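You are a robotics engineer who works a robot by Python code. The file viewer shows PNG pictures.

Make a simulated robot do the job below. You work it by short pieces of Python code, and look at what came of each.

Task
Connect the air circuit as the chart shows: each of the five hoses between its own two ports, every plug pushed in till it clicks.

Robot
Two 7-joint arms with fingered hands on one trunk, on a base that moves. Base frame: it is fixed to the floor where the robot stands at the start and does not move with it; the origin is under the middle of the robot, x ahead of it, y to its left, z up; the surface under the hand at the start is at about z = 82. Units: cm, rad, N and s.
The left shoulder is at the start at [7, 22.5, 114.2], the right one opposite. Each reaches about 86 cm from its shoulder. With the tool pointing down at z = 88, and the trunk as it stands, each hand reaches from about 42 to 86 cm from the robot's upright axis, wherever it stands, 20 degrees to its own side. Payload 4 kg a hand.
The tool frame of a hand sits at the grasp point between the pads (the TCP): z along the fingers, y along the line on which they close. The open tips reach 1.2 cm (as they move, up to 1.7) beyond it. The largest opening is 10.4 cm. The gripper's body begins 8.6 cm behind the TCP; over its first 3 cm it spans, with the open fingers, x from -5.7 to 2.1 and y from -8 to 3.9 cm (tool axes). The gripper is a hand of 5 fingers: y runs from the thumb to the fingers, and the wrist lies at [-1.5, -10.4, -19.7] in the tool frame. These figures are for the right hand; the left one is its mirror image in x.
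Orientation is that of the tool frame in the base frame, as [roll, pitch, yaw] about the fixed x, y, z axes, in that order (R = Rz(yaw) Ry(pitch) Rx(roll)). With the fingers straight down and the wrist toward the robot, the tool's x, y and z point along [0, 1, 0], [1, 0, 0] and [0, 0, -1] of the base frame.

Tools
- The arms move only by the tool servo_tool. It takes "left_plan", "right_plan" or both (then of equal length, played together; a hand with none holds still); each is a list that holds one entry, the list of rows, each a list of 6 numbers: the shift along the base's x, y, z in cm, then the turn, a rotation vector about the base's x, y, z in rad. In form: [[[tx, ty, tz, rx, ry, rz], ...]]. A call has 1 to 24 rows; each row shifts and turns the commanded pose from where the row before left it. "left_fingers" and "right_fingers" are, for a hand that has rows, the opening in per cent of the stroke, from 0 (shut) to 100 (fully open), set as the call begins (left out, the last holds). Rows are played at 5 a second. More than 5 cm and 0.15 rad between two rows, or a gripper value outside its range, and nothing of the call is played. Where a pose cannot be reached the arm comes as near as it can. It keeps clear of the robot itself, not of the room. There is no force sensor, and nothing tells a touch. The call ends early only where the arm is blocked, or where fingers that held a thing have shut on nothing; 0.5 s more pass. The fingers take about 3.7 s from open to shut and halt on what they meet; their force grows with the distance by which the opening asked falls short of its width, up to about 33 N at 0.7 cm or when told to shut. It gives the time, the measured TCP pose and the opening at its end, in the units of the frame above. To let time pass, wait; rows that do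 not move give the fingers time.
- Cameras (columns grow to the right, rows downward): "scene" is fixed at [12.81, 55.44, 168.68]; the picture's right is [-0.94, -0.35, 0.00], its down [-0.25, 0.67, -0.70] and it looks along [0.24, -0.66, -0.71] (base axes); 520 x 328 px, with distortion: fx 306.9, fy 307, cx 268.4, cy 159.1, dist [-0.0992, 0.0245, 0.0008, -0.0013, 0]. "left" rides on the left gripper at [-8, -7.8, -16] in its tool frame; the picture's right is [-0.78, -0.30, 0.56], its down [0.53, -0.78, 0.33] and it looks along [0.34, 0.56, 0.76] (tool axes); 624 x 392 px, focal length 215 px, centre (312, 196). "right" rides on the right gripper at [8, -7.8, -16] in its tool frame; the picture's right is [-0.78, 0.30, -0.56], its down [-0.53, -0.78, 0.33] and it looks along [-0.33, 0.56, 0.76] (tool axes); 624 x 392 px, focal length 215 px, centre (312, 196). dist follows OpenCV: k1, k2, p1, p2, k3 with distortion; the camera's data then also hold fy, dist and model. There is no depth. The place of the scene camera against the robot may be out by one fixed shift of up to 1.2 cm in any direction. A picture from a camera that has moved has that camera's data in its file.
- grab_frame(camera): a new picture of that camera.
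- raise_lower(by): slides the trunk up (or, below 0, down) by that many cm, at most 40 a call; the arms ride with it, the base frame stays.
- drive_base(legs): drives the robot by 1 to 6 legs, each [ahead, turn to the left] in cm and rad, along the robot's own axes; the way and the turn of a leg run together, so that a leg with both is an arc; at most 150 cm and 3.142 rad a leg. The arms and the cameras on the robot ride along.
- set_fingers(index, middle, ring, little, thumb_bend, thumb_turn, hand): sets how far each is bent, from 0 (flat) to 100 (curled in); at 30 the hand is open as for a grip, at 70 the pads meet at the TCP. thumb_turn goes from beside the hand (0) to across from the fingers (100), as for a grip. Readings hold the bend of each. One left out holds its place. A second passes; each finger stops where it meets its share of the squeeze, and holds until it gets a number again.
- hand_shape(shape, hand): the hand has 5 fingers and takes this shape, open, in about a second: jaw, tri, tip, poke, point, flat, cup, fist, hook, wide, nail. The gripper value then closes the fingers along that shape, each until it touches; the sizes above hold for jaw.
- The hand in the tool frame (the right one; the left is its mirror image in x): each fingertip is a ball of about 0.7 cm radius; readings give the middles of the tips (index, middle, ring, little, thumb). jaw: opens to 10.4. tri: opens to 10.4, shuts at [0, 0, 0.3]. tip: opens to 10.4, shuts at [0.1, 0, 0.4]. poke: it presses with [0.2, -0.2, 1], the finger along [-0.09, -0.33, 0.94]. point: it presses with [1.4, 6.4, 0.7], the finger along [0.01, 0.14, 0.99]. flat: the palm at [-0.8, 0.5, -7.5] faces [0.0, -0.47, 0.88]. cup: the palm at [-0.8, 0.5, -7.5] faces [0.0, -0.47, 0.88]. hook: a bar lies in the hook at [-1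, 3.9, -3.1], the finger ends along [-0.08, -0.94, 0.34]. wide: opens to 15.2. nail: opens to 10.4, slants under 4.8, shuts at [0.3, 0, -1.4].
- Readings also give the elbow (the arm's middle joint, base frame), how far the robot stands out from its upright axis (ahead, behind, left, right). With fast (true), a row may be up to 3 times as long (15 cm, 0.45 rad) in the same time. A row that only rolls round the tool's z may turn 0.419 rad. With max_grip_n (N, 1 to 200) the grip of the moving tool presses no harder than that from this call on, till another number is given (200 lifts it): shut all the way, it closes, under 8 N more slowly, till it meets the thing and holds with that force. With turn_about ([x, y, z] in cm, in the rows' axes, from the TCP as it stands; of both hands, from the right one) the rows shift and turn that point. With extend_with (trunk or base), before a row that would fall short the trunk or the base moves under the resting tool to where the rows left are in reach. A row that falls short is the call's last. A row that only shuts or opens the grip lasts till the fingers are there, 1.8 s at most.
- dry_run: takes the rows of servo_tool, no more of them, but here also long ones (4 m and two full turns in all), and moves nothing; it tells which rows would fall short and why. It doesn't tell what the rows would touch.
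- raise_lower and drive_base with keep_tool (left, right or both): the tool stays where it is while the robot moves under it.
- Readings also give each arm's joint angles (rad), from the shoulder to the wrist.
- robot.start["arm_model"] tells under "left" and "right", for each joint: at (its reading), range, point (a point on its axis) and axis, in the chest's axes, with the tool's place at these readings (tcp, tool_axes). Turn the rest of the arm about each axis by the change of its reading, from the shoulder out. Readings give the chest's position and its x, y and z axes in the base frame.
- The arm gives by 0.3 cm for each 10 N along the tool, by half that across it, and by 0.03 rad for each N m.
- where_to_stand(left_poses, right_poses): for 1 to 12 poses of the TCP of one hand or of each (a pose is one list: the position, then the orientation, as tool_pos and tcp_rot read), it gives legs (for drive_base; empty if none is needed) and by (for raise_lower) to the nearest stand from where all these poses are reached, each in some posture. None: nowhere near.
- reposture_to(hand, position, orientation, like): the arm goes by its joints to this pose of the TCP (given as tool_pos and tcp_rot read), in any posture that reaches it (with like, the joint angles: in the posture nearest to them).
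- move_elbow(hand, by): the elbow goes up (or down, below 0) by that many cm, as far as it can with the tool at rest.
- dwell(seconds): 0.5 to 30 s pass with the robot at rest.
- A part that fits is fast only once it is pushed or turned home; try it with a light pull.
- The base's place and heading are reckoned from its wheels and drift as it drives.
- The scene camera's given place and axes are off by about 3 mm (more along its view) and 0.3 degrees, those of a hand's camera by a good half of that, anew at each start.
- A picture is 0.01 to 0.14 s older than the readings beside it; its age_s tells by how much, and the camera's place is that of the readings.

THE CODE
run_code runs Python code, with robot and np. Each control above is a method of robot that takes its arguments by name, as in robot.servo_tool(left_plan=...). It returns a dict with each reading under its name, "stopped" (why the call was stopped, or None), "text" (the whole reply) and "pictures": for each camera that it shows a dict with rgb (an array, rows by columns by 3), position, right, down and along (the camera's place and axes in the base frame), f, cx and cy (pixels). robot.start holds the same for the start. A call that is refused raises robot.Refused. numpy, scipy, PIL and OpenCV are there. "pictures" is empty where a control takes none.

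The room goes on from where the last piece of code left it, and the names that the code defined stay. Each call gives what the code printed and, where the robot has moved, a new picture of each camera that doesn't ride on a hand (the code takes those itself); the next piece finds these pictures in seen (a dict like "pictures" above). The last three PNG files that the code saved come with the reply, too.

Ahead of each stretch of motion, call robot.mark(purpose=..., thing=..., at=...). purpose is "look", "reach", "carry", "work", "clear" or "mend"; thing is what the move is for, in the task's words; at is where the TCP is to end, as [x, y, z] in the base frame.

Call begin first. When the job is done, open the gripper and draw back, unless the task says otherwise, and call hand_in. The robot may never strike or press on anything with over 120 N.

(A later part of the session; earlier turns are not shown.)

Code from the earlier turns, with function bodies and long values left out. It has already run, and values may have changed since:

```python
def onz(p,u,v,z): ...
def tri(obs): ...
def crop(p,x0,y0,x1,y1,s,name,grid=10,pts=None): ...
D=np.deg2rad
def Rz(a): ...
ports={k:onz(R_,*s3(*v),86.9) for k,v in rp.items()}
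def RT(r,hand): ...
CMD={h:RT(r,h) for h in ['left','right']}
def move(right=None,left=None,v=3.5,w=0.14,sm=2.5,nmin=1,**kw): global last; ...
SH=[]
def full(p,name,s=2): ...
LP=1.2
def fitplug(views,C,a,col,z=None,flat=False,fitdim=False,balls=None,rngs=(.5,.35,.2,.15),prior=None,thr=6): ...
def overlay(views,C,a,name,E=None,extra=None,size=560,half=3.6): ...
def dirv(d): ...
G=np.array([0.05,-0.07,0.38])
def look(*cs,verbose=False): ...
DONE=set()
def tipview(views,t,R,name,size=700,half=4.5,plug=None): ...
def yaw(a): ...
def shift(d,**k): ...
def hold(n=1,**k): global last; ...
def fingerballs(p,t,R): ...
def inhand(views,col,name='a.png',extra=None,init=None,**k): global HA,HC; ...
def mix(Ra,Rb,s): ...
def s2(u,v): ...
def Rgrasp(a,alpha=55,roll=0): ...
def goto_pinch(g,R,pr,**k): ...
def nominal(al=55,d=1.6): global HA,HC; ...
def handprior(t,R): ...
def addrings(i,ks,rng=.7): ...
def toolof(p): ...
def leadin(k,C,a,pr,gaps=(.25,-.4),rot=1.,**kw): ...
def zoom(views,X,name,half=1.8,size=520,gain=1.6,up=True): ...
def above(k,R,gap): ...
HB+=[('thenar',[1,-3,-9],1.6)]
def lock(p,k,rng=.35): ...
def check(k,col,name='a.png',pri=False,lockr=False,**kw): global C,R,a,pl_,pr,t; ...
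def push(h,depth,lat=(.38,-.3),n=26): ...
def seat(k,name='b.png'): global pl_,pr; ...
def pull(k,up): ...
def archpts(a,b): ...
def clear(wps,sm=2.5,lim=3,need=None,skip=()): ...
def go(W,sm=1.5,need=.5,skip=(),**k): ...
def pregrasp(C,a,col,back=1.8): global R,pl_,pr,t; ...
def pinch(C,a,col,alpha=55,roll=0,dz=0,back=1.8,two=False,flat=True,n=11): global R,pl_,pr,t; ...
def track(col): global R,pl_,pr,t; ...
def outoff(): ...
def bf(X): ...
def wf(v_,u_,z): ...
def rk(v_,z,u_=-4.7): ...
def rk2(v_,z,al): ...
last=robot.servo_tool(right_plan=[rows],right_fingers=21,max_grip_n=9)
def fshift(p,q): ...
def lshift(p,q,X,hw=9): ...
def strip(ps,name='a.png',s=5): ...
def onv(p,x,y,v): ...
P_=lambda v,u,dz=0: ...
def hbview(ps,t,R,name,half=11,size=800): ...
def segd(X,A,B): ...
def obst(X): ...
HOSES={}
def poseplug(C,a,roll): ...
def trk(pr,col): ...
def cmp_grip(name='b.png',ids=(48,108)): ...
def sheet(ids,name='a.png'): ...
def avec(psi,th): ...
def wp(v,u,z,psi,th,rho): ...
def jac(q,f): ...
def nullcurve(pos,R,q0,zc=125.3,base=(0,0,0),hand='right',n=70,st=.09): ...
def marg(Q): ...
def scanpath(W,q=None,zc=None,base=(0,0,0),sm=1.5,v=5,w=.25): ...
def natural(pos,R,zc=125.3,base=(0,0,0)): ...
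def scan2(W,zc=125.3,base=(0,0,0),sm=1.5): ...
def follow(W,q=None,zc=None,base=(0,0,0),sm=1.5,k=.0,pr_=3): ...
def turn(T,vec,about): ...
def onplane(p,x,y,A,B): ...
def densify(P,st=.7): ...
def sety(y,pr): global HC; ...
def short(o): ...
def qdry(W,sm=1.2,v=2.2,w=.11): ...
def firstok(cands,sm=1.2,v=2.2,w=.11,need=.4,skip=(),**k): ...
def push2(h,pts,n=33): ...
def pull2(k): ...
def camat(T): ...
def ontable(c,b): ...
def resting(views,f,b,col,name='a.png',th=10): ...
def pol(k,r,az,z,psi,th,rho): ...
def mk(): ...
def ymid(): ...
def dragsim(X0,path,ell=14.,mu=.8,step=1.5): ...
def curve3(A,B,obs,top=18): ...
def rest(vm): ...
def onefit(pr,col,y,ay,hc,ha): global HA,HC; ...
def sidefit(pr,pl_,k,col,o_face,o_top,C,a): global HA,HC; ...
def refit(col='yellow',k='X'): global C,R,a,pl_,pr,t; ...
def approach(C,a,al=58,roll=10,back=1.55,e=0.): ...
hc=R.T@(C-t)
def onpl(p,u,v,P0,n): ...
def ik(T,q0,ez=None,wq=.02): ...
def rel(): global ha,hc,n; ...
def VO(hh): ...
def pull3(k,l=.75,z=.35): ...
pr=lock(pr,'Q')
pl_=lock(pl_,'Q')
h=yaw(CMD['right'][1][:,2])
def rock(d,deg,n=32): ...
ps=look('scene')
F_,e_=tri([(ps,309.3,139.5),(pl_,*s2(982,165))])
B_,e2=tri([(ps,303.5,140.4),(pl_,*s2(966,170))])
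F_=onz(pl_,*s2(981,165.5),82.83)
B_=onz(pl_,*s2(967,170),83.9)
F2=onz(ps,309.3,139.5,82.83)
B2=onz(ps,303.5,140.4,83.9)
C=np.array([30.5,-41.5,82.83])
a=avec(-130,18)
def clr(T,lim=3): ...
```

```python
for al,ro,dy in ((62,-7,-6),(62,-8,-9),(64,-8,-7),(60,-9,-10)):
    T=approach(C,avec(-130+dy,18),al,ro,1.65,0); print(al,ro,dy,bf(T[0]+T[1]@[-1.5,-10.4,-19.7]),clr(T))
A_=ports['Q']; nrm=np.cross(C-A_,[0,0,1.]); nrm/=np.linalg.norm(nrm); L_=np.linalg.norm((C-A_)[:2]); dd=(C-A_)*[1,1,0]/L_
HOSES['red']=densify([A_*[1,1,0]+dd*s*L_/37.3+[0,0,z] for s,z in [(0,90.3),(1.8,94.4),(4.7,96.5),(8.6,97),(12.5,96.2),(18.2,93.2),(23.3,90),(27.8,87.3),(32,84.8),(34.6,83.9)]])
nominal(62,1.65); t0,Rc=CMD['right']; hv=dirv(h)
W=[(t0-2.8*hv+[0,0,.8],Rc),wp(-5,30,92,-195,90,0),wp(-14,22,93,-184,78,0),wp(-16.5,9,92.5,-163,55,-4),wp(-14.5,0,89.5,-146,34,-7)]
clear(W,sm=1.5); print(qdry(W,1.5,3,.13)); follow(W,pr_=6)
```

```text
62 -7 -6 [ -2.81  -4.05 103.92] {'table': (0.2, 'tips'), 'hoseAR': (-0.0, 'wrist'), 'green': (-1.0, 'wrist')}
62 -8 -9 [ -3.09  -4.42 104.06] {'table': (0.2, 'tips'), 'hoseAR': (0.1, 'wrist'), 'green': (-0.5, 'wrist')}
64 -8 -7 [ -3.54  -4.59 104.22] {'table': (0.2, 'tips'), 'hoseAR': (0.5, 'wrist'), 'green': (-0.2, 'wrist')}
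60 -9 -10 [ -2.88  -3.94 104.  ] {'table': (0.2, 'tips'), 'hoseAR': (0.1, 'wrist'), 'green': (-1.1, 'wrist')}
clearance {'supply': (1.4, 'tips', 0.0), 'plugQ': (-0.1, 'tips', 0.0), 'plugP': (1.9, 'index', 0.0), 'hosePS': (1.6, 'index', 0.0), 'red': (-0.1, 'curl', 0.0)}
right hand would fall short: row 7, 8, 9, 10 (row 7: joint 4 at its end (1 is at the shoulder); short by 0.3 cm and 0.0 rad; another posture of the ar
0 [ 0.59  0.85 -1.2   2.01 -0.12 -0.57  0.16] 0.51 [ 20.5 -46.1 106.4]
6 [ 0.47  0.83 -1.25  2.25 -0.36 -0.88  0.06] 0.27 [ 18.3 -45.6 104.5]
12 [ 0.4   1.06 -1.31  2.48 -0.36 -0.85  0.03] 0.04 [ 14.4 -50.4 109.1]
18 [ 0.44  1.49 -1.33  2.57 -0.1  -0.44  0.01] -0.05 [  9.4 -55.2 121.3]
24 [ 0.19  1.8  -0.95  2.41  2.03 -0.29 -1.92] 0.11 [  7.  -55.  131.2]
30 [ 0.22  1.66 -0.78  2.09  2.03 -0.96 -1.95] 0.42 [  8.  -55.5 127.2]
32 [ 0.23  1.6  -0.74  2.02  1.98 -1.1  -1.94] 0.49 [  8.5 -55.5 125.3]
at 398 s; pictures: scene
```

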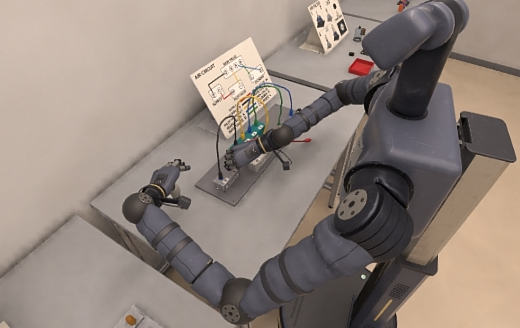

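```python
nominal(64,1.65); cands=[]
for w2,w3,w4 in [((-4,29,91.5,-190,86,4),(-10.5,20,91.5,-172,70,0),(-14.5,8,91,-155,50,-5)),((-4,29,91.5,-188,82,4),(-10.5,20,91.5,-168,64,0),(-14.5,8,91,-152,46,-5)),((-4,29,91.5,-193,84,4),(-10,20,91.,-178,66,0),(-14.5,8,91,-158,46,-5))]:
    W=[(t0-2.8*hv+[0,0,.8],Rc),wp(*w2),wp(*w3),wp(*w4),wp(-14.3,-1,88.8,-144,32,-8)]
    clear(W,sm=1.5); print(qdry(W,1.5,3,.13)); cands.append(W)
    print([clr(T) for T in W[1:]]); follow(W,pr_=6)
```

```text
clearance {'supply': (1.4, 'tips', 0.0), 'plugQ': (-0.1, 'tips', 0.02), 'plugP': (1.9, 'index', 0.0), 'hosePS': (1.6, 'index', 0.0), 'red': (-0.1, 'curl', 0.0)}
every row is in reach
[{}, {}, {}, {}]
0 [ 0.59  0.85 -1.2   2.01 -0.12 -0.57  0.16] 0.51 [ 20.5 -46.1 106.4]
6 [ 0.52  0.93 -1.28  2.24 -0.28 -0.7   0.03] 0.27 [ 18.  -47.8 107.1]
12 [ 0.65  1.28 -1.42  2.38  0.03 -0.41 -0.13] 0.13 [ 14.1 -53.5 116.4]
18 [ 1.26  1.55 -1.95  2.35  1.55 -0.32 -1.52] 0.16 [  9.1 -55.4 123.8]
24 [ 1.32  1.66 -1.88  2.2   1.96 -0.79 -1.93] 0.31 [  5.7 -55.5 124.9]
30 [ 1.33  1.59 -1.85  2.    1.94 -1.14 -1.97] 0.52 [  8.1 -55.5 124.4]
clearance {'supply': (1.4, 'tips', 0.0), 'plugQ': (-0.1, 'tips', 0.02), 'plugP': (1.9, 'index', 0.0), 'hosePS': (1.6, 'index', 0.0), 'red': (-0.1, 'curl', 0.0)}
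every row is in reach
[{}, {}, {}, {}]
0 [ 0.59  0.85 -1.2   2.01 -0.12 -0.57  0.16] 0.51 [ 20.5 -46.1 106.4]
6 [ 0.58  0.96 -1.31  2.25 -0.16 -0.66 -0.  ] 0.26 [ 18.7 -48.5 108.5]
12 [ 0.95  1.31 -1.64  2.35  0.49 -0.34 -0.44] 0.16 [ 15.4 -53.8 119. ]
18 [ 1.43  1.53 -2.03  2.3   1.77 -0.5  -1.67] 0.22 [ 10.  -55.4 123.9]
24 [ 1.47  1.62 -1.98  2.15  1.95 -0.93 -1.9 ] 0.36 [  7.  -55.5 124.4]
29 [ 1.47  1.59 -1.98  2.    1.94 -1.14 -1.97] 0.52 [  8.  -55.5 124.3]
clearance {'supply': (1.4, 'tips', 0.0), 'plugQ': (-0.1, 'tips', 0.02), 'plugP': (1.9, 'index', 0.0), 'hosePS': (1.6, 'index', 0.0), 'red': (-0.1, 'curl', 0.0)}
every row is in reach
[{}, {}, {}, {}]
0 [ 0.59  0.85 -1.2   2.01 -0.12 -0.57  0.16] 0.51 [ 20.5 -46.1 106.4]
6 [ 0.53  0.92 -1.28  2.26 -0.25 -0.76  0.03] 0.25 [ 18.3 -47.6 106.9]
12 [ 0.66  1.27 -1.41  2.39  0.15 -0.48 -0.13] 0.12 [ 14.4 -53.5 116.4]
18 [ 1.08  1.55 -1.72  2.34  1.5  -0.41 -1.35] 0.17 [  9.2 -55.4 123.7]
24 [ 1.13  1.64 -1.67  2.17  1.95 -0.86 -1.85] 0.34 [  6.7 -55.5 125.2]
29 [ 1.13  1.59 -1.65  2.    1.95 -1.13 -1.98] 0.52 [  8.1 -55.5 124.5]
at 398 s; pictures: scene
```

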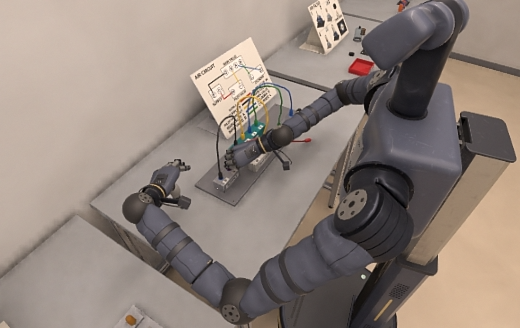

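```python
W=cands[0]
robot.mark(purpose='clear',thing='red plug in Q',at=W[0][0].round(1).tolist())
hold(1,right_fingers=22,max_grip_n=8)
robot.mark(purpose='reach',thing='loose plug of the red hose',at=[31.5,-40.3,83.7])
move(right=W,sm=1.5,v=3,w=.13)
p1,pl_,ps=look('right','left','scene'); full(p1,'a.png'); full(pl_,'c.png'); crop(ps,190,50,370,210,6,'b.png')
```

```text
t=399.4 stop=None right pos [ 53.27 -11.3   89.87] err [-0.11  0.04  0.06] roterr [ 0.001  0.003 -0.004] w 2.39 q [0.593, 0.852, -1.203, 2.012, -0.119, -0.581, 0.154] elbow [20.71, -45.85, 106.43] chest 125.23 tips [0.05, 1.93, 0.41] [0.01, -2.04, 0.3]
t=403.4 stop=None right pos [ 29.98 -37.87  89.38] err [0.05 0.02 0.13] roterr [-0.003  0.001 -0.   ] w 2.39 q [1.243, 1.597, -1.749, 2.004, 1.946, -1.143, -1.969] elbow [8.1, -55.46, 124.41] chest 125.17 tips [0.05, 1.93, 0.41] [0.01, -2.04, 0.3]
at 403 s; pictures: scene, a.png, c.png, b.png
```

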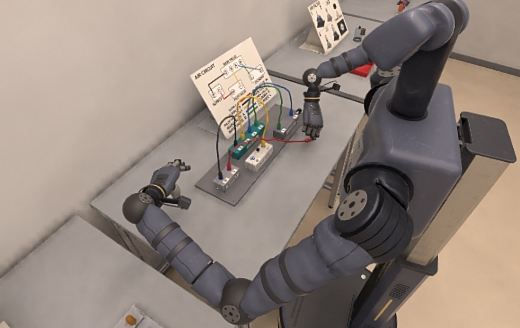

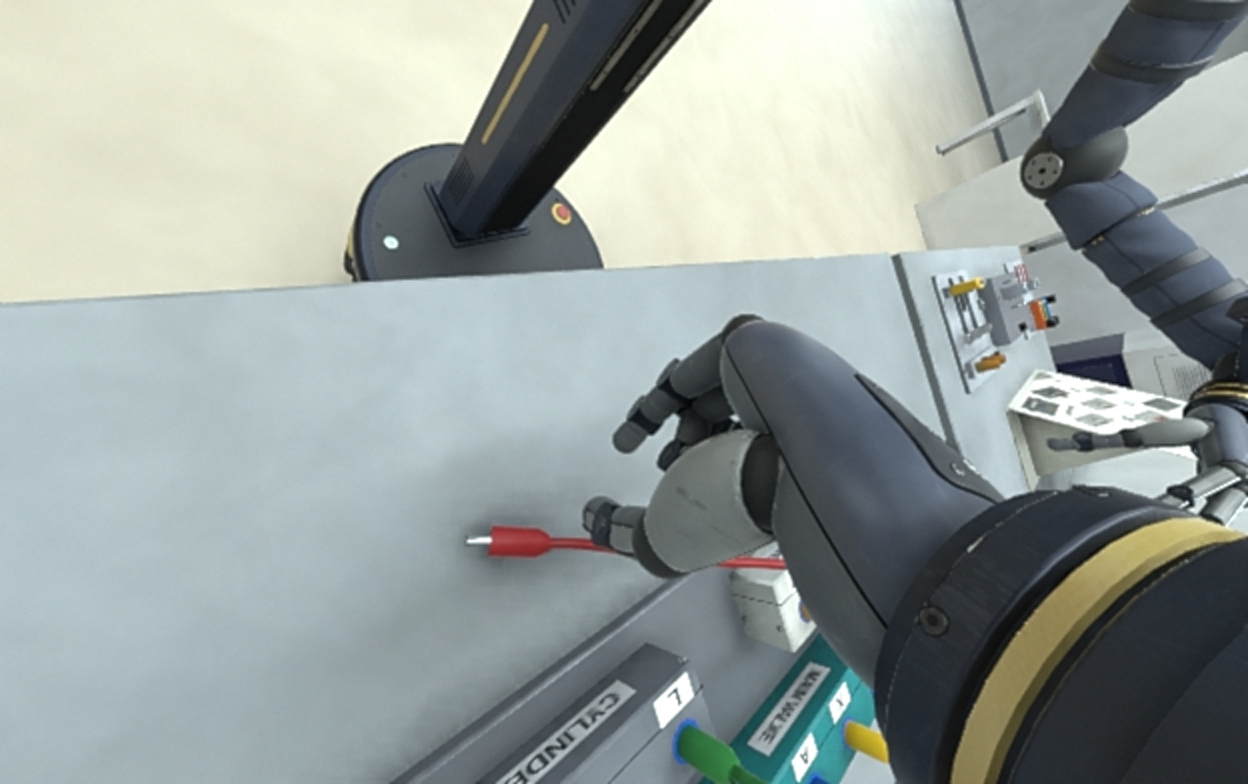

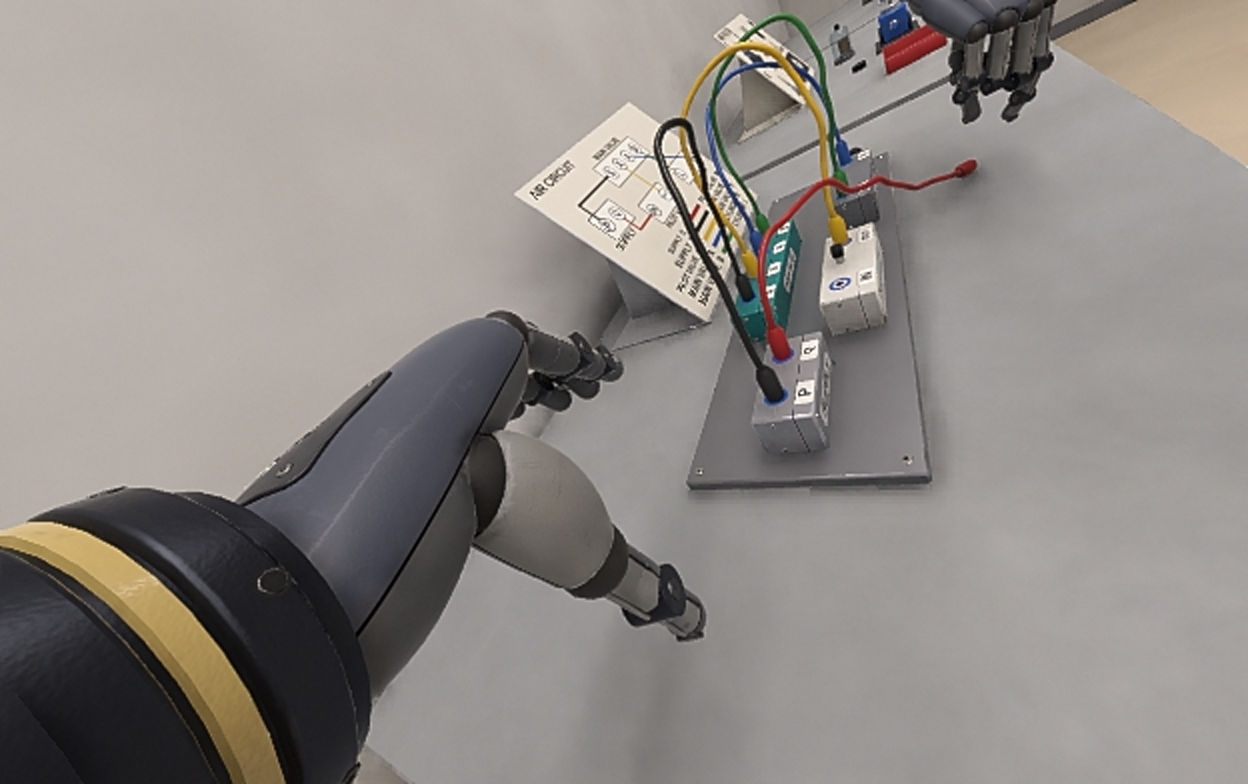

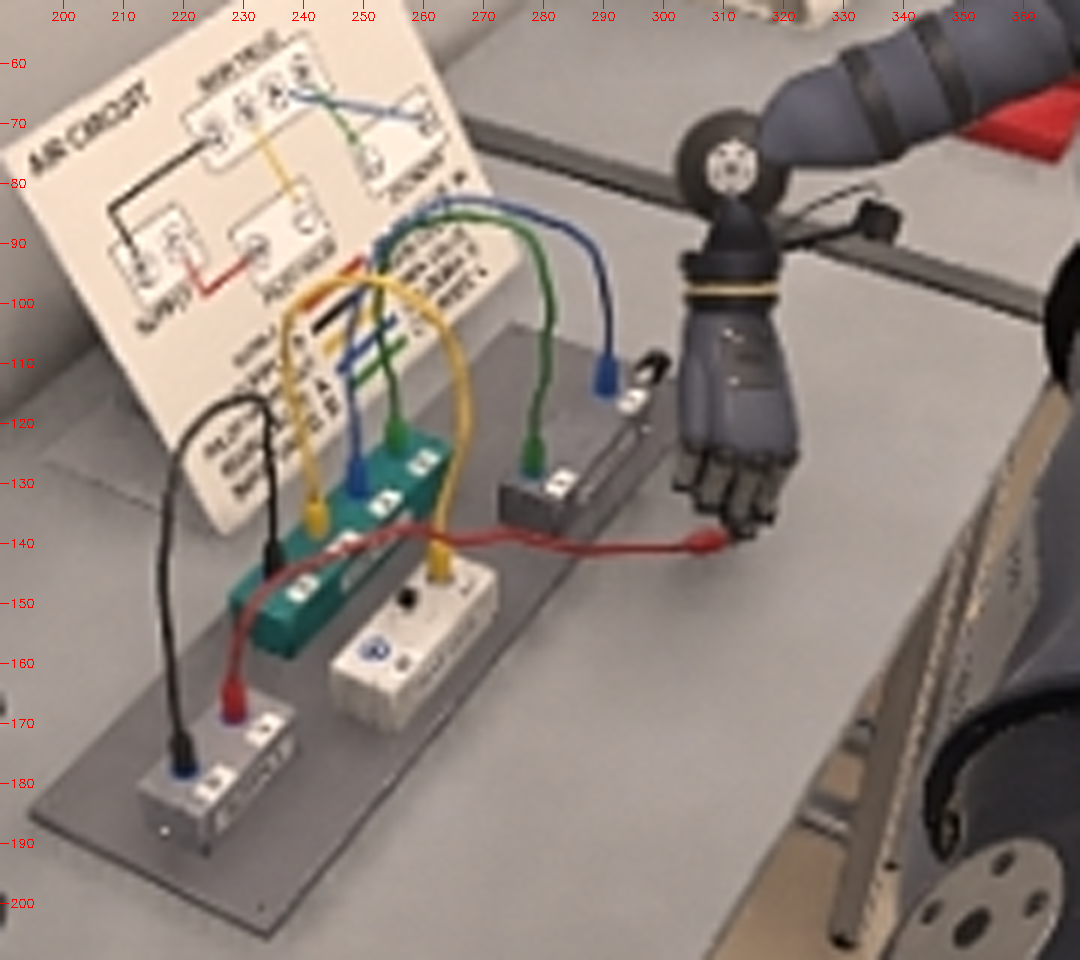

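```python
pl_=lock(pl_,'IN')
F_,e_=tri([(p1,*s2(491,541)),(pl_,*s2(972,165))]); B_,e2=tri([(p1,*s2(550,544)),(pl_,*s2(958,172))]); print(F_,e_,B_,e2)
C,a,E=fitplug([p1,pl_],F_,F_-B_,'red',prior=ontable); overlay([p1,pl_,ps],C,a,'a.png',E+[E[0]]); print(bf(C),'pitch',np.degrees(-np.arcsin(a[2])),C-1.65*a)
th=np.degrees(-np.arcsin(a[2]))
for al,ro,dy in ((60,-6,-5),(62,-6,-6),(64,-7,-6)):
    T=approach(C,avec(yaw(a)+dy,th),al,ro,1.65,0); print(al,ro,dy,bf(T[0]+T[1]@[-1.5,-10.4,-19.7]),clr(T))
```

```text
lock left IN score 17 shift [ 0.02  0.01 -0.01]
[ 30.99  -42.231  82.785] [array([-0.2, -1.1]), array([-0.6,  0.1])] [ 32.825 -39.911  83.672] [array([0., 0.]), array([ 0., -0.])]
red face [ 31.05 -42.27  82.78] axis [-0.557 -0.775 -0.298] yaw -125.7 n [52, 51] med 0.1 
[-12.42  -4.94  82.78] pitch 17.312911650831275 [ 31.971 -40.994  83.274]
60 -6 -5 [ -1.4   -3.12 103.47] {'table': (0.2, 'tips'), 'hoseAR': (-0.7, 'wrist'), 'green': (-2.0, 'wrist'), 'red': (-0.5, 'curl')}
62 -6 -6 [ -1.75  -3.86 103.66] {'table': (0.2, 'tips'), 'hoseAR': (-0.9, 'wrist'), 'green': (-1.3, 'wrist'), 'red': (-0.3, 'curl')}
64 -7 -6 [ -2.44  -4.29 103.97] {'table': (0.2, 'tips'), 'hoseAR': (-0.4, 'wrist'), 'green': (-0.8, 'wrist'), 'red': (-0.1, 'curl')}
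at 403 s; pictures: a.png
```

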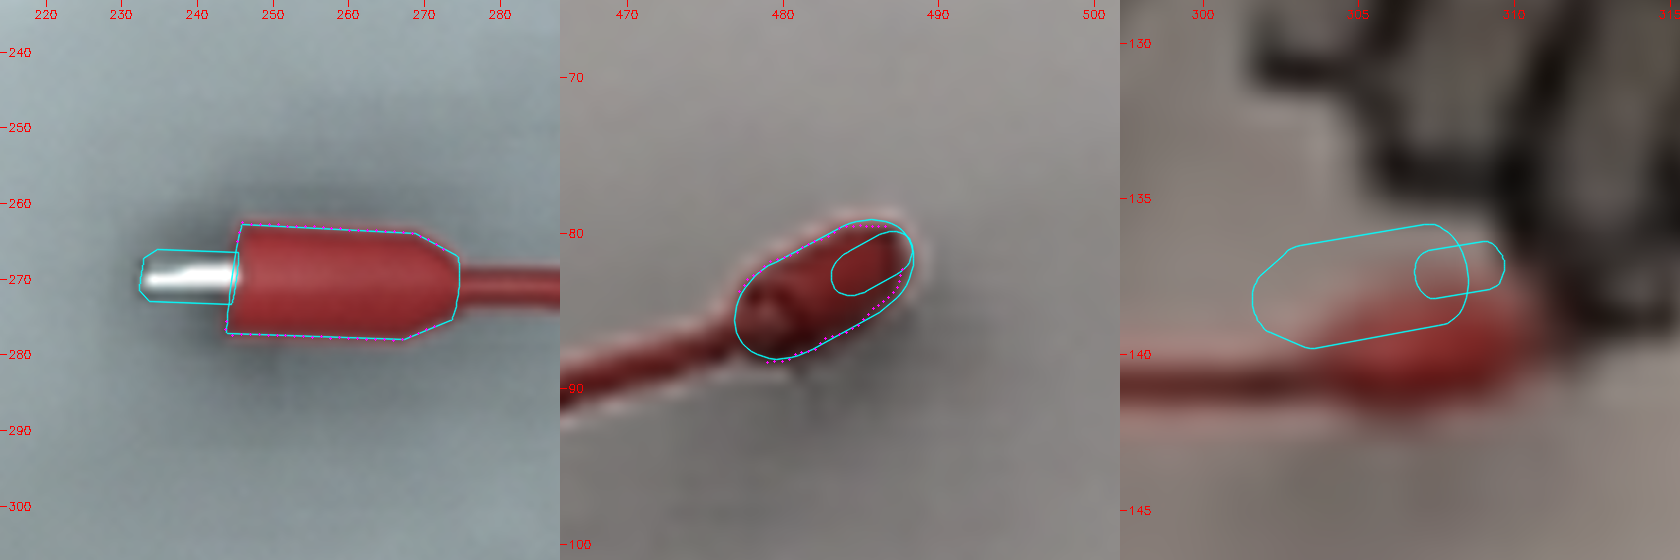

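```python
R1=Rgrasp(avec(yaw(a)-7,th),65,-6); g1=C-1.65*a+[0,0,.55]; tc,Rc=CMD['right']; Rm=mix(Rc,R1,.7)
W=[(g1+[-.5,.6,2.4]-Rm@G,Rm),(g1-R1@G,R1)]; clear(W,sm=1.); s=qdry(W,1.); print(s); assert s.startswith('every')
move(right=W,sm=1.,v=1.8,w=.1,right_fingers=23)
pr,pl_,ps=look('right','left','scene'); pl_=lock(pl_,'IN'); t,R=toolof(pr); az=a[2]
C,a,E=fitplug([pr],C,a,'red',balls=[fingerballs(pr,t,R)],prior=lambda c,b:np.r_[ontable(c,b),[(b[2]-az)/.01]*3]); rel(); tipview([pr,pl_],t,R,'a.png',plug=(C,a),half=3.5)
print('G reading',RT(last,'right')[0]+R@G); crop(ps,230,50,370,170,7,'b.png')
```

```text
clearance {'table': (0.8, 'tips', 0.9), 'hoseAR': (-0.5, 'wrist', 0.9), 'green': (-0.2, 'wrist', 0.9), 'red': (0.4, 'curl', 0.9)}
every row is in reach
t=405.1 stop=None right pos [ 31.96 -40.9   84.09] err [-0.   -0.05 -0.09] roterr [-0.004  0.002  0.001] w 2.39 q [1.3, 1.3, -1.909, 1.712, 1.883, -1.326, -2.04] elbow [17.06, -53.67, 121.72] chest 125.09 tips [0.05, 1.93, 0.41] [0.01, -2.04, 0.3]
lock left IN score 18 shift [ 0.02  0.   -0.  ]
red face [ 31.08 -42.15  82.82] axis [-0.559 -0.774 -0.298] yaw -125.8 n [54] med 0.12 
behind 1.87 e 0.49 y -0.14 ha [ 0.892 -0.112  0.437] G [ 31.965 -40.763  83.846] goal [ 31.976 -40.916  83.301]
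G reading [ 31.965 -41.047  83.729]
at 405 s; pictures: scene, a.png, b.png
```

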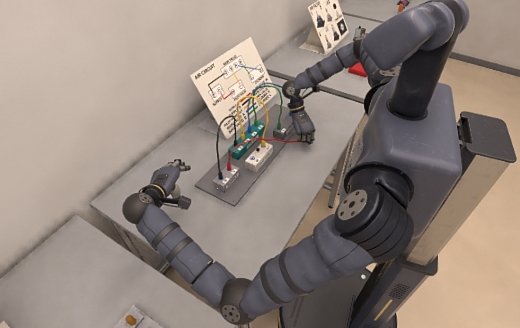

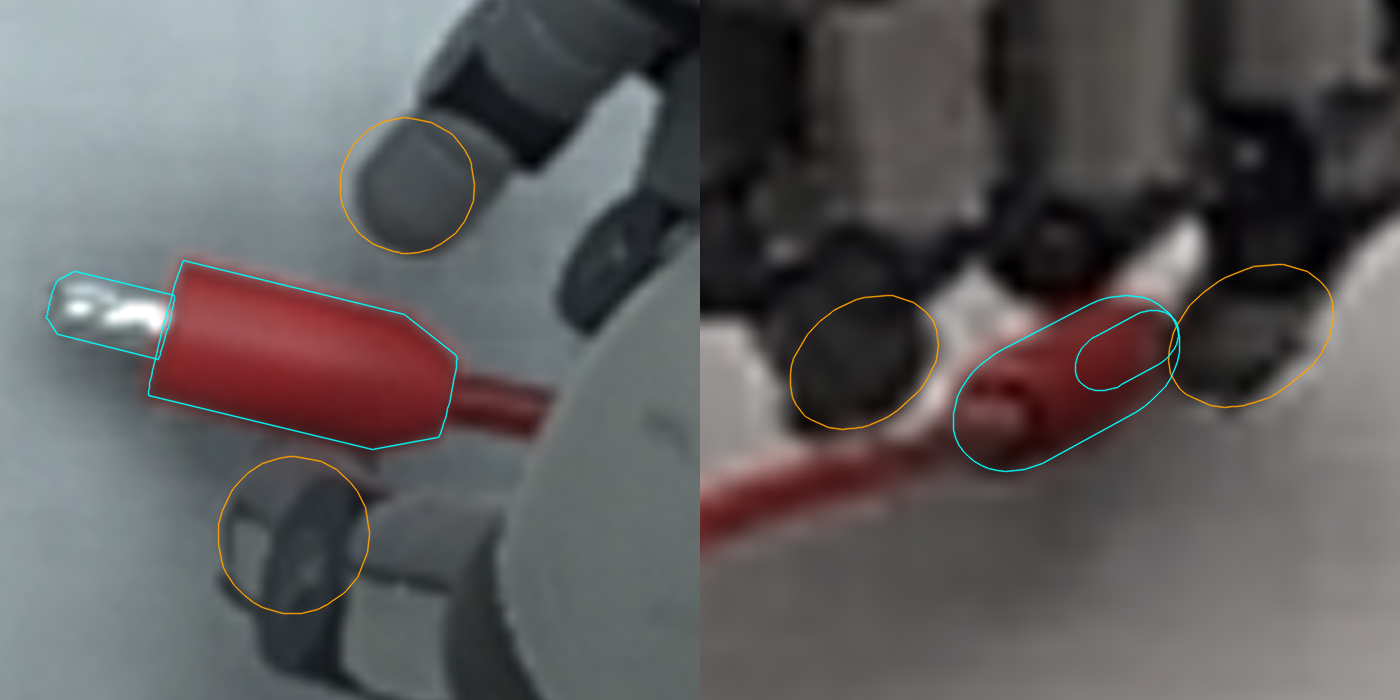

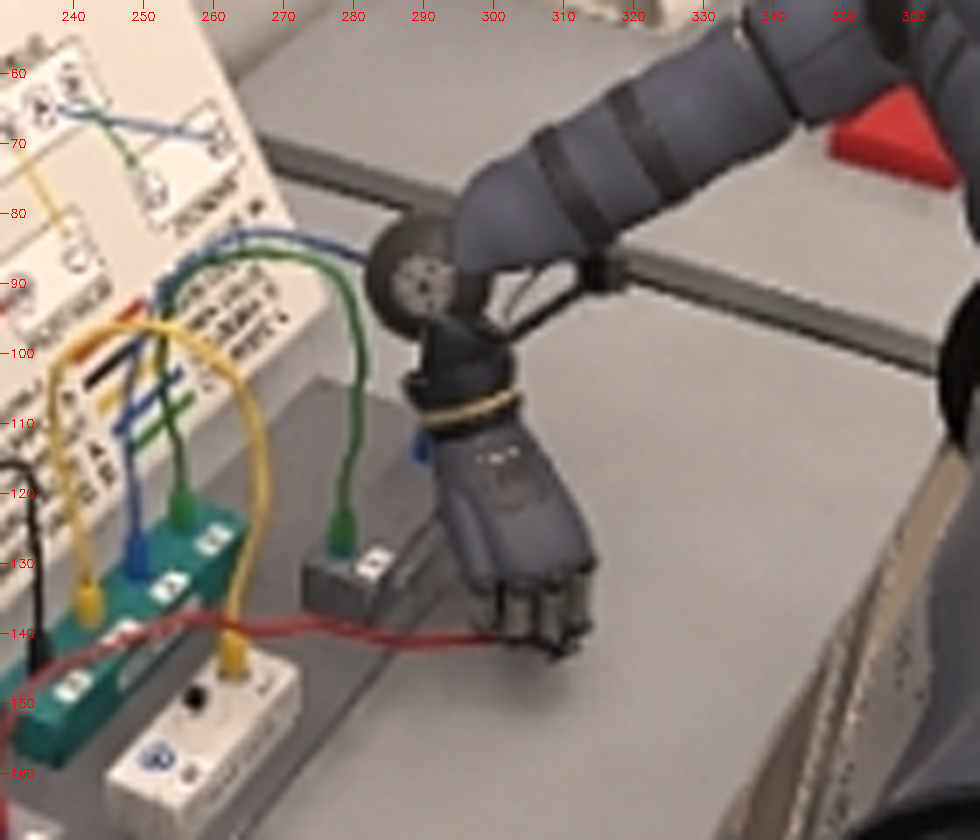

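```python
shift([0.02,-.14,-.53],v=.4,sm=0,right_fingers=19)
hold(1,right_fingers=0,max_grip_n=7); print(last['right_bend'])
pr,pl_=look('right','left'); t,R=toolof(pr)
C,a,E=fitplug([pr],C,a,'red',balls=[fingerballs(pr,t,R)],prior=lambda c,b:np.r_[ontable(c,b),[(b[2]-az)/.01]*3]); rel()
sheet([322,298,331,len(SH)-2],'b.png')
nominal(62,1.68); HOSES.pop('red',None)
def VI(hh): return [wp(-12.3,-2.5,86,-136,25,-8),wp(-12.5,4,90.5,-143,45,-12),wp(-9.5,12.5,93,-152,68,-25),wp(-4,18.8,92.8,-158,85,hh-20),wp(0,20.5,90.7,-160,90,hh-20)]
for hh in (-25,-18):
    W=VI(hh); clear(W+[wp(0,20.5,88.7,-160,90,hh-20)],sm=1.2); print(hh,yaw(W[-1][1][:,2]),qdry(W))
follow(W,pr_=5)
```

```text
t=405.8 stop=None right pos [ 31.87 -40.94  83.77] err [-0.11  0.05  0.12] roterr [-0.004 -0.001  0.   ] w 1.9 q [1.292, 1.297, -1.911, 1.702, 1.883, -1.318, -2.049] elbow [17.32, -53.7, 121.68] chest 125.09 tips [-0.06, 1.68, 0.34] [0.11, -1.82, 0.31]
t=406.9 stop=None right pos [ 31.86 -40.94  83.79] err [-0.12  0.05  0.14] roterr [-0.005 -0.     0.   ] w 0.96 q [1.292, 1.299, -1.909, 1.702, 1.883, -1.318, -2.049] elbow [17.32, -53.7, 121.68] chest 125.09 tips [0.11, 1.24, 0.48] [0.02, -1.32, 0.31]
[65.0, 96.0, 98.0, 99.0, 67.0, 100.0]
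red face [ 31.11 -42.12  82.8 ] axis [-0.562 -0.772 -0.298] yaw -126.0 n [25] med 0.08 
behind 1.56 e 0.03 y -0.05 ha [ 0.893 -0.109  0.436] G [ 31.991 -40.934  83.295] goal [ 32.008 -40.882  83.274]
clearance {'table': (0.2, 'tips', 0.0), 'pilot': (1.0, 'tips', 0.98), 'button': (1.2, 'tips', 0.98), 'hoseAR': (-0.6, 'wrist', 0.0), 'green': (-0.2, 'wrist', 0.0)}
-25 -24.999999999999993 every row is in reach
clearance {'table': (0.2, 'tips', 0.0), 'pilot': (1.0, 'tips', 0.97), 'button': (1.1, 'tips', 0.97), 'hoseAR': (-0.6, 'wrist', 0.0), 'green': (-0.2, 'wrist', 0.0)}
-18 -17.999999999999996 every row is in reach
0 [ 1.29  1.3  -1.91  1.69  1.89 -1.32 -2.06] 0.66 [ 17.2 -53.7 121.5]
5 [ 1.34  1.49 -1.85  1.95  1.91 -1.15 -1.96] 0.56 [ 11.3 -55.2 123.5]
10 [ 1.35  1.64 -1.85  2.19  1.87 -0.82 -1.87] 0.32 [  6.6 -55.5 124.7]
15 [ 1.3   1.64 -1.91  2.38  1.33 -0.41 -1.33] 0.14 [  6.4 -55.5 124.6]
20 [ 1.21  1.43 -1.99  2.44 -0.17 -0.52  0.15] 0.07 [ 12.8 -54.9 122.1]
25 [ 1.03  1.13 -1.9   2.3  -0.55 -0.88  0.5 ] 0.21 [ 20.1 -51.6 116.5]
27 [ 1.01  1.09 -1.89  2.23 -0.6  -0.89  0.55] 0.28 [ 21.1 -50.8 115.6]
at 407 s; pictures: scene, b.png
```

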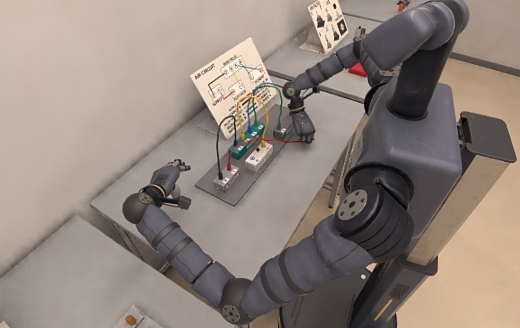

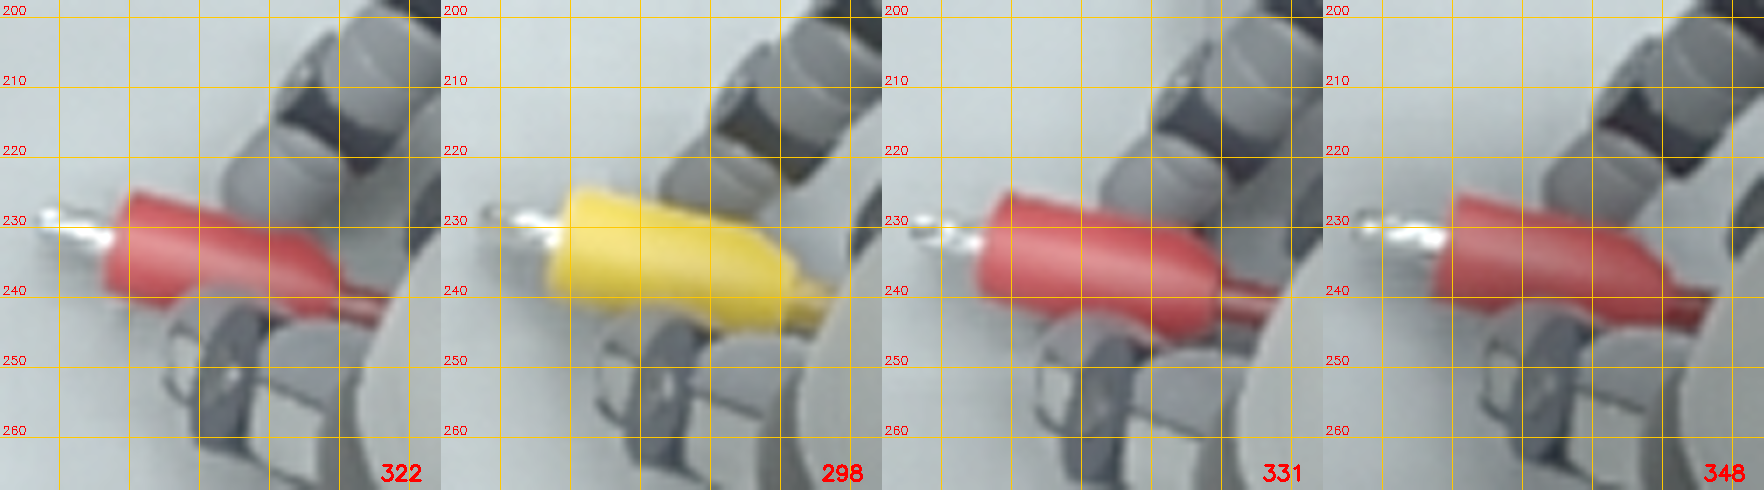

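```python
HC,HA=hc.copy(),np.array([.885,-.08,.458]); HA/=np.linalg.norm(HA)
W=VI(-22); T=wp(0,20.5,88.7,-160,90,-42); T2=turn(T,dirv(-22)*D(10),T[0]); T2=(T2[0]+Rz(D(-22))@[0,-.7,-.3],T2[1]); print(clr(T),clr(T2))
s=qdry(W); assert s.startswith('every'),s
robot.mark(purpose='carry',thing='red hose plug to pilot valve port IN',at=W[-1][0].round(1).tolist())
move(right=W,sm=1.2,v=2.2,w=.12,right_fingers=0,max_grip_n=11)
pr,pl_=look('right','left'); pr=lock(pr,'IN'); pl_=lock(pl_,'IN')
C,a,t,R=inhand([pr,pl_],'red','a.png',extra=ports['IN'],prior=handprior(*toolof(pr))); print('tip-port',C+LP*a-ports['IN'],'tilt',np.degrees(a[:2]),'e',outoff())
zoom([pr,pl_],ports['IN']+[0,0,2.],'b.png',3,700,gain=2.); full(pl_,'c.png')
```

```text
{'pilot': (0.8, 'tips'), 'button': (1.1, 'tips')} {'table': (2.6, 'cam'), 'pilot': (0.3, 'tips'), 'button': (0.4, 'tips')}
t=411.4 stop=None right pos [ 47.51 -19.07  91.2 ] err [0.09 0.1  0.22] roterr [ 0.006  0.001 -0.001] w 0.95 q [1.023, 1.047, -1.946, 2.218, -0.691, -0.993, 0.696] elbow [22.24, -49.79, 115.34] chest 125.1 tips [0.11, 1.24, 0.48] [0.04, -1.17, 0.26]
lock right IN score 9 shift [-0.   -0.03 -0.02]
lock left IN score 11 shift [-0.03 -0.    0.01]
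red face [ 47.96 -19.15  89.32] axis [ 0.022 -0.005 -1.   ] yaw -13.9 n [21, 14] med 0.08 
in tool: face [ 1.32 -0.15  1.27] axis [ 0.874 -0.081  0.479] alpha 61.3 pinch behind face 1.54 off [ 0.08 -0.04 -0.16] | tip [ 47.99 -19.16  88.12]
tip-port [0.304 0.157 0.794] tilt [ 1.242 -0.308] e 0.17514092625467204
at 412 s; pictures: scene, a.png, b.png, c.png
```

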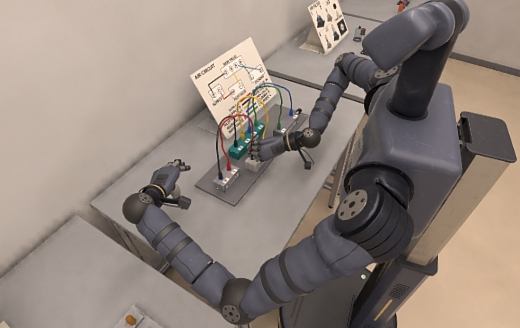

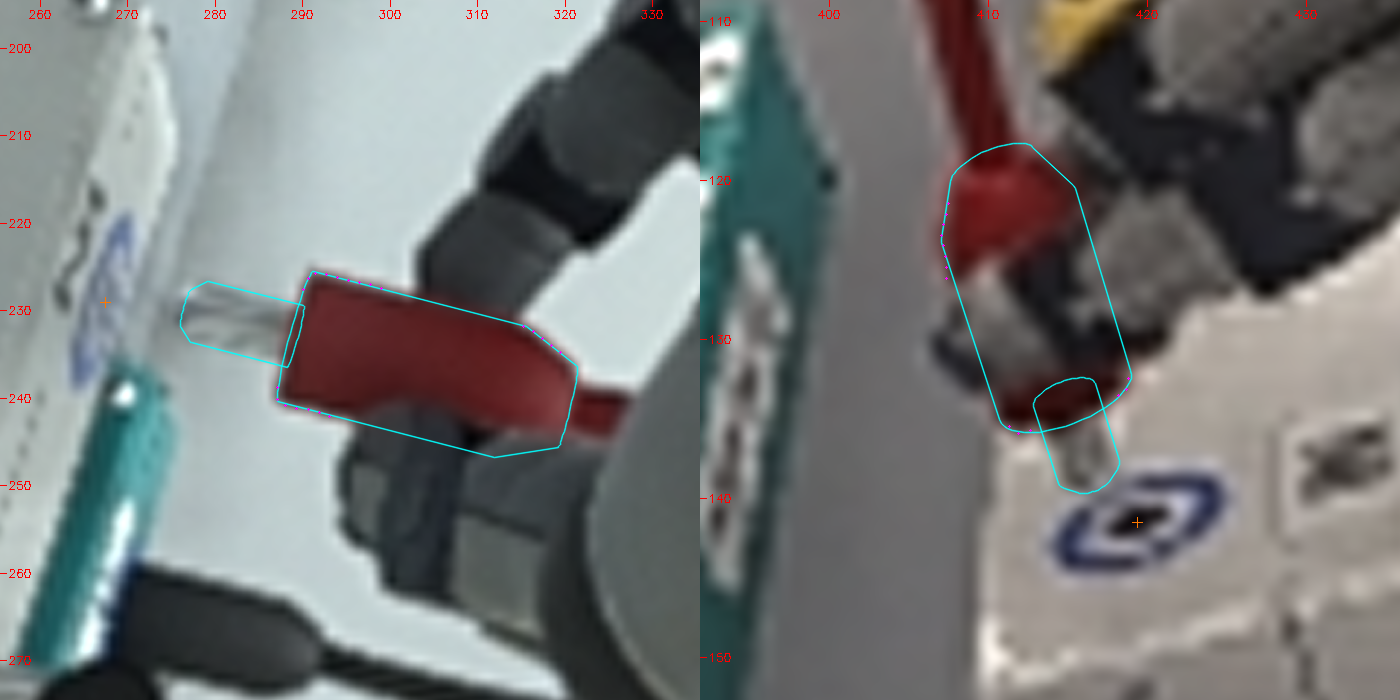

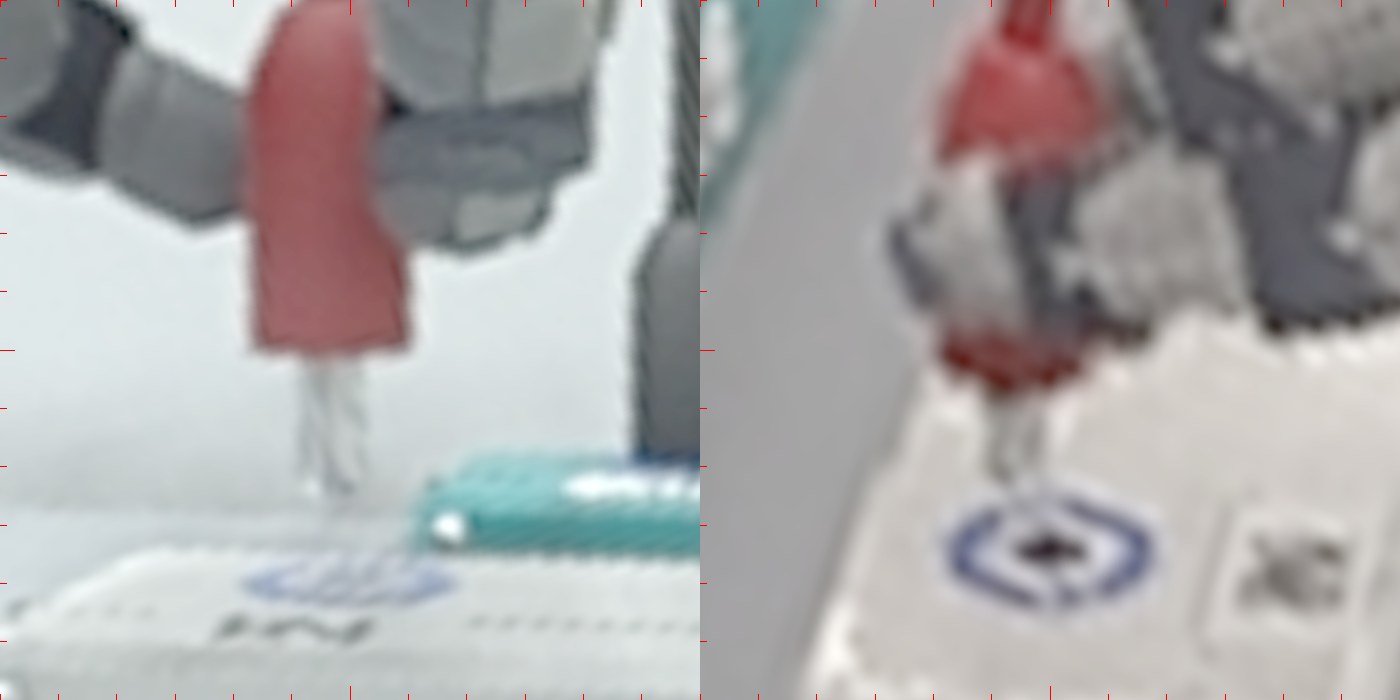

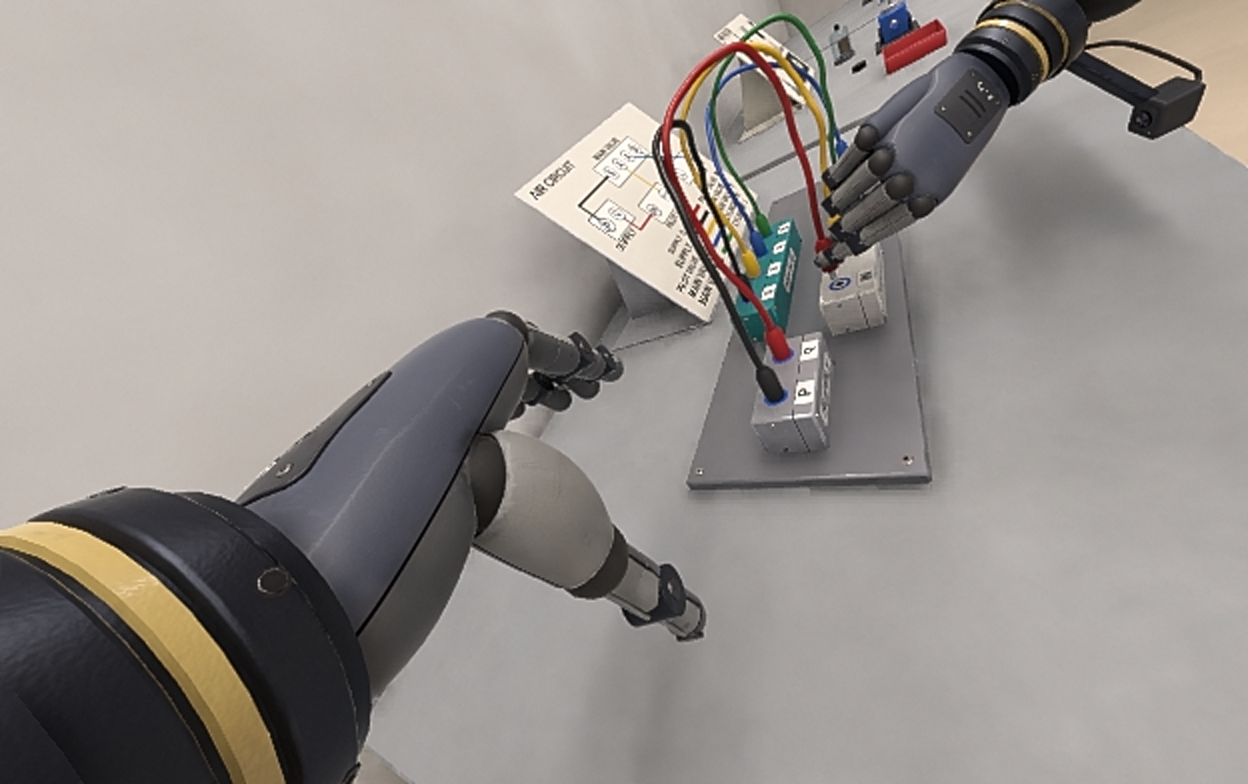

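```python
robot.mark(purpose='work',thing='red plug into port IN',at=(CMD['right'][0]-[0,0,2.]).round(1).tolist())
leadin('IN',C,a,pr,gaps=(.25,-.6),rot=.5)
pr,pl_=look('right','left'); pr=lock(pr,'IN'); pl_=lock(pl_,'IN'); t,R=toolof(pr); print(t-CMD['right'][0])
zoom([pr,pl_],ports['IN']+[0,0,1.6],'b.png',2.8,700,gain=2.); crop(pr,240,190,370,310,7,'a.png')
```

```text
t=413.3 stop=None right pos [ 47.18 -19.18  89.85] err [0.04 0.16 0.26] roterr [-0.002 -0.004  0.   ] w 0.95 q [1.018, 1.033, -1.976, 2.192, -0.721, -1.002, 0.728] elbow [22.49, -50.01, 115.03] chest 125.3 tips [0.06, 1.09, 0.44] [-0.05, -1.11, 0.31]
lock right IN score 3 shift [0.01 0.01 0.05]
lock left IN score 8 shift [ 0.04 -0.02  0.04]
[-0.029  0.235  0.278]
at 413 s; pictures: scene, b.png, a.png
```

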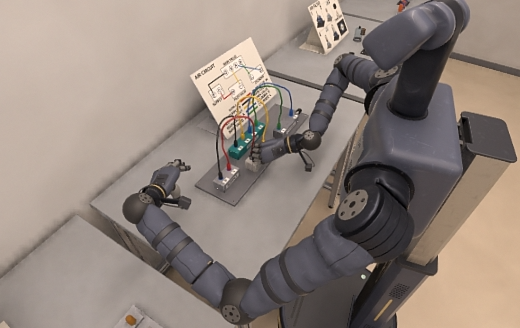

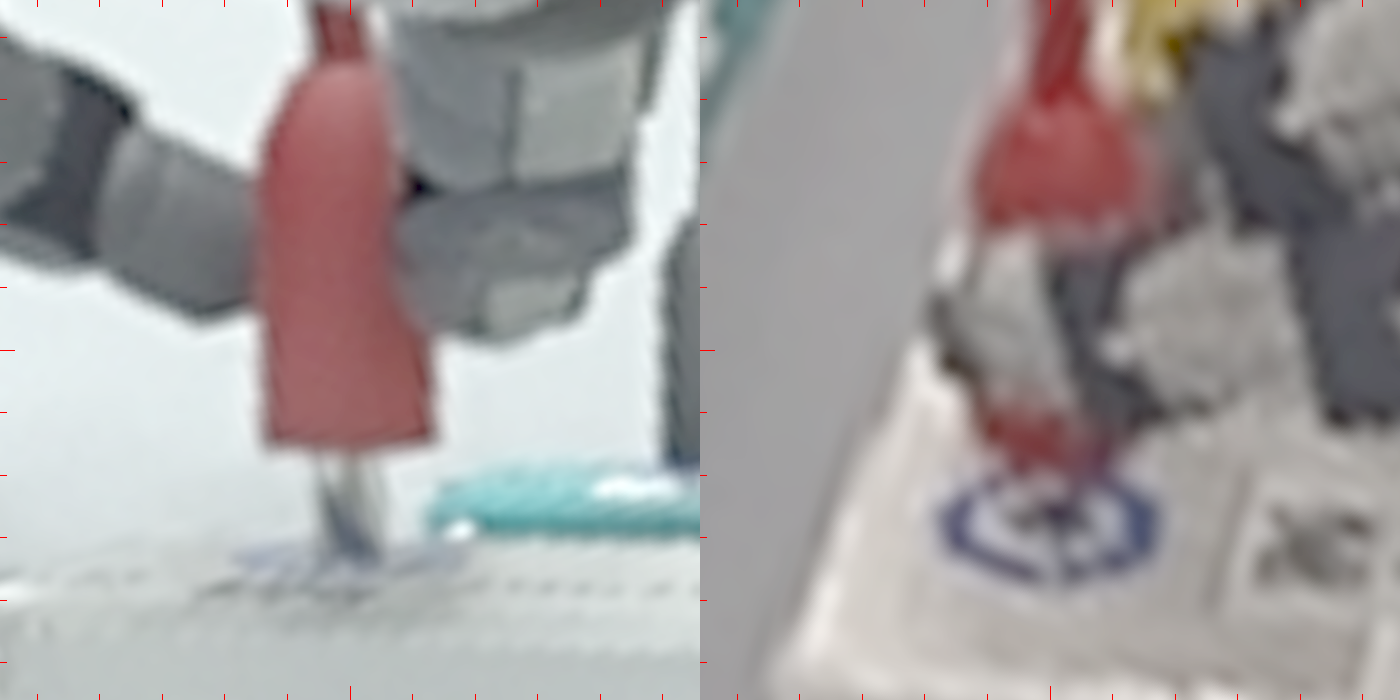

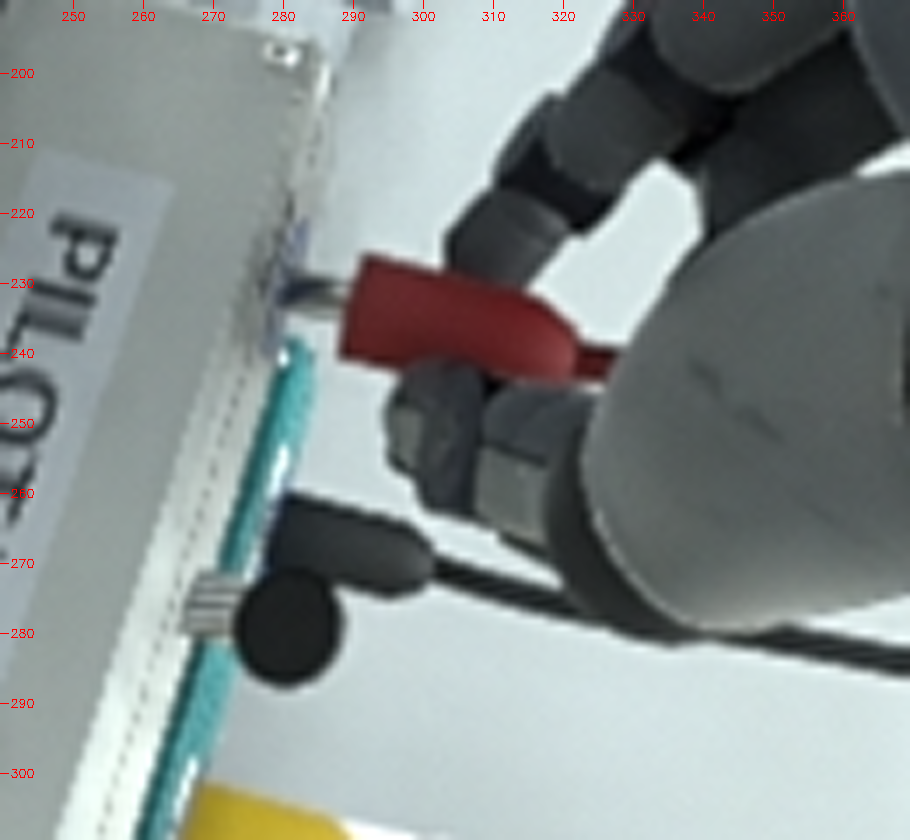

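```python
h=yaw(CMD['right'][1][:,2]); print(h)
push2(h,[(.1,-.2,-.5)],n=14)
rock((.15,-.85,-1.4),10); seat('IN'); crop(pr,240,190,370,310,7,'a.png')
```

```text
-19.661773118330046
t=414.2 stop=None right pos [ 47.15 -19.37  89.52] err [-0.02  0.19  0.43] roterr [-0.001 -0.008  0.002] w 0.85 q [1.007, 1.033, -1.976, 2.18, -0.74, -0.997, 0.74] elbow [22.24, -50.34, 114.82] chest 125.3 tips [0.11, 1.14, 0.36] [-0.13, -1.1, 0.29]
clearance {'table': (2.8, 'cam', 0.83), 'pilot': (0.1, 'tips', 0.83), 'button': (-0.2, 'tips', 0.83)}
t=416.1 stop=None right pos [ 47.   -19.85  88.54] err [-0.01  0.6   0.84] roterr [ 0.004 -0.01   0.011] w 0.96 q [0.908, 1.065, -1.943, 2.094, -1.026, -0.958, 1.056] elbow [20.57, -50.33, 113.86] chest 125.24 tips [0.02, 1.55, 0.39] [-0.41, -0.53, 0.14]
tool-cmd [0.12 0.72 0.86] pinch-port [-0.27 -0.54  1.01]
at 416 s; pictures: scene, b.png, a.png
```

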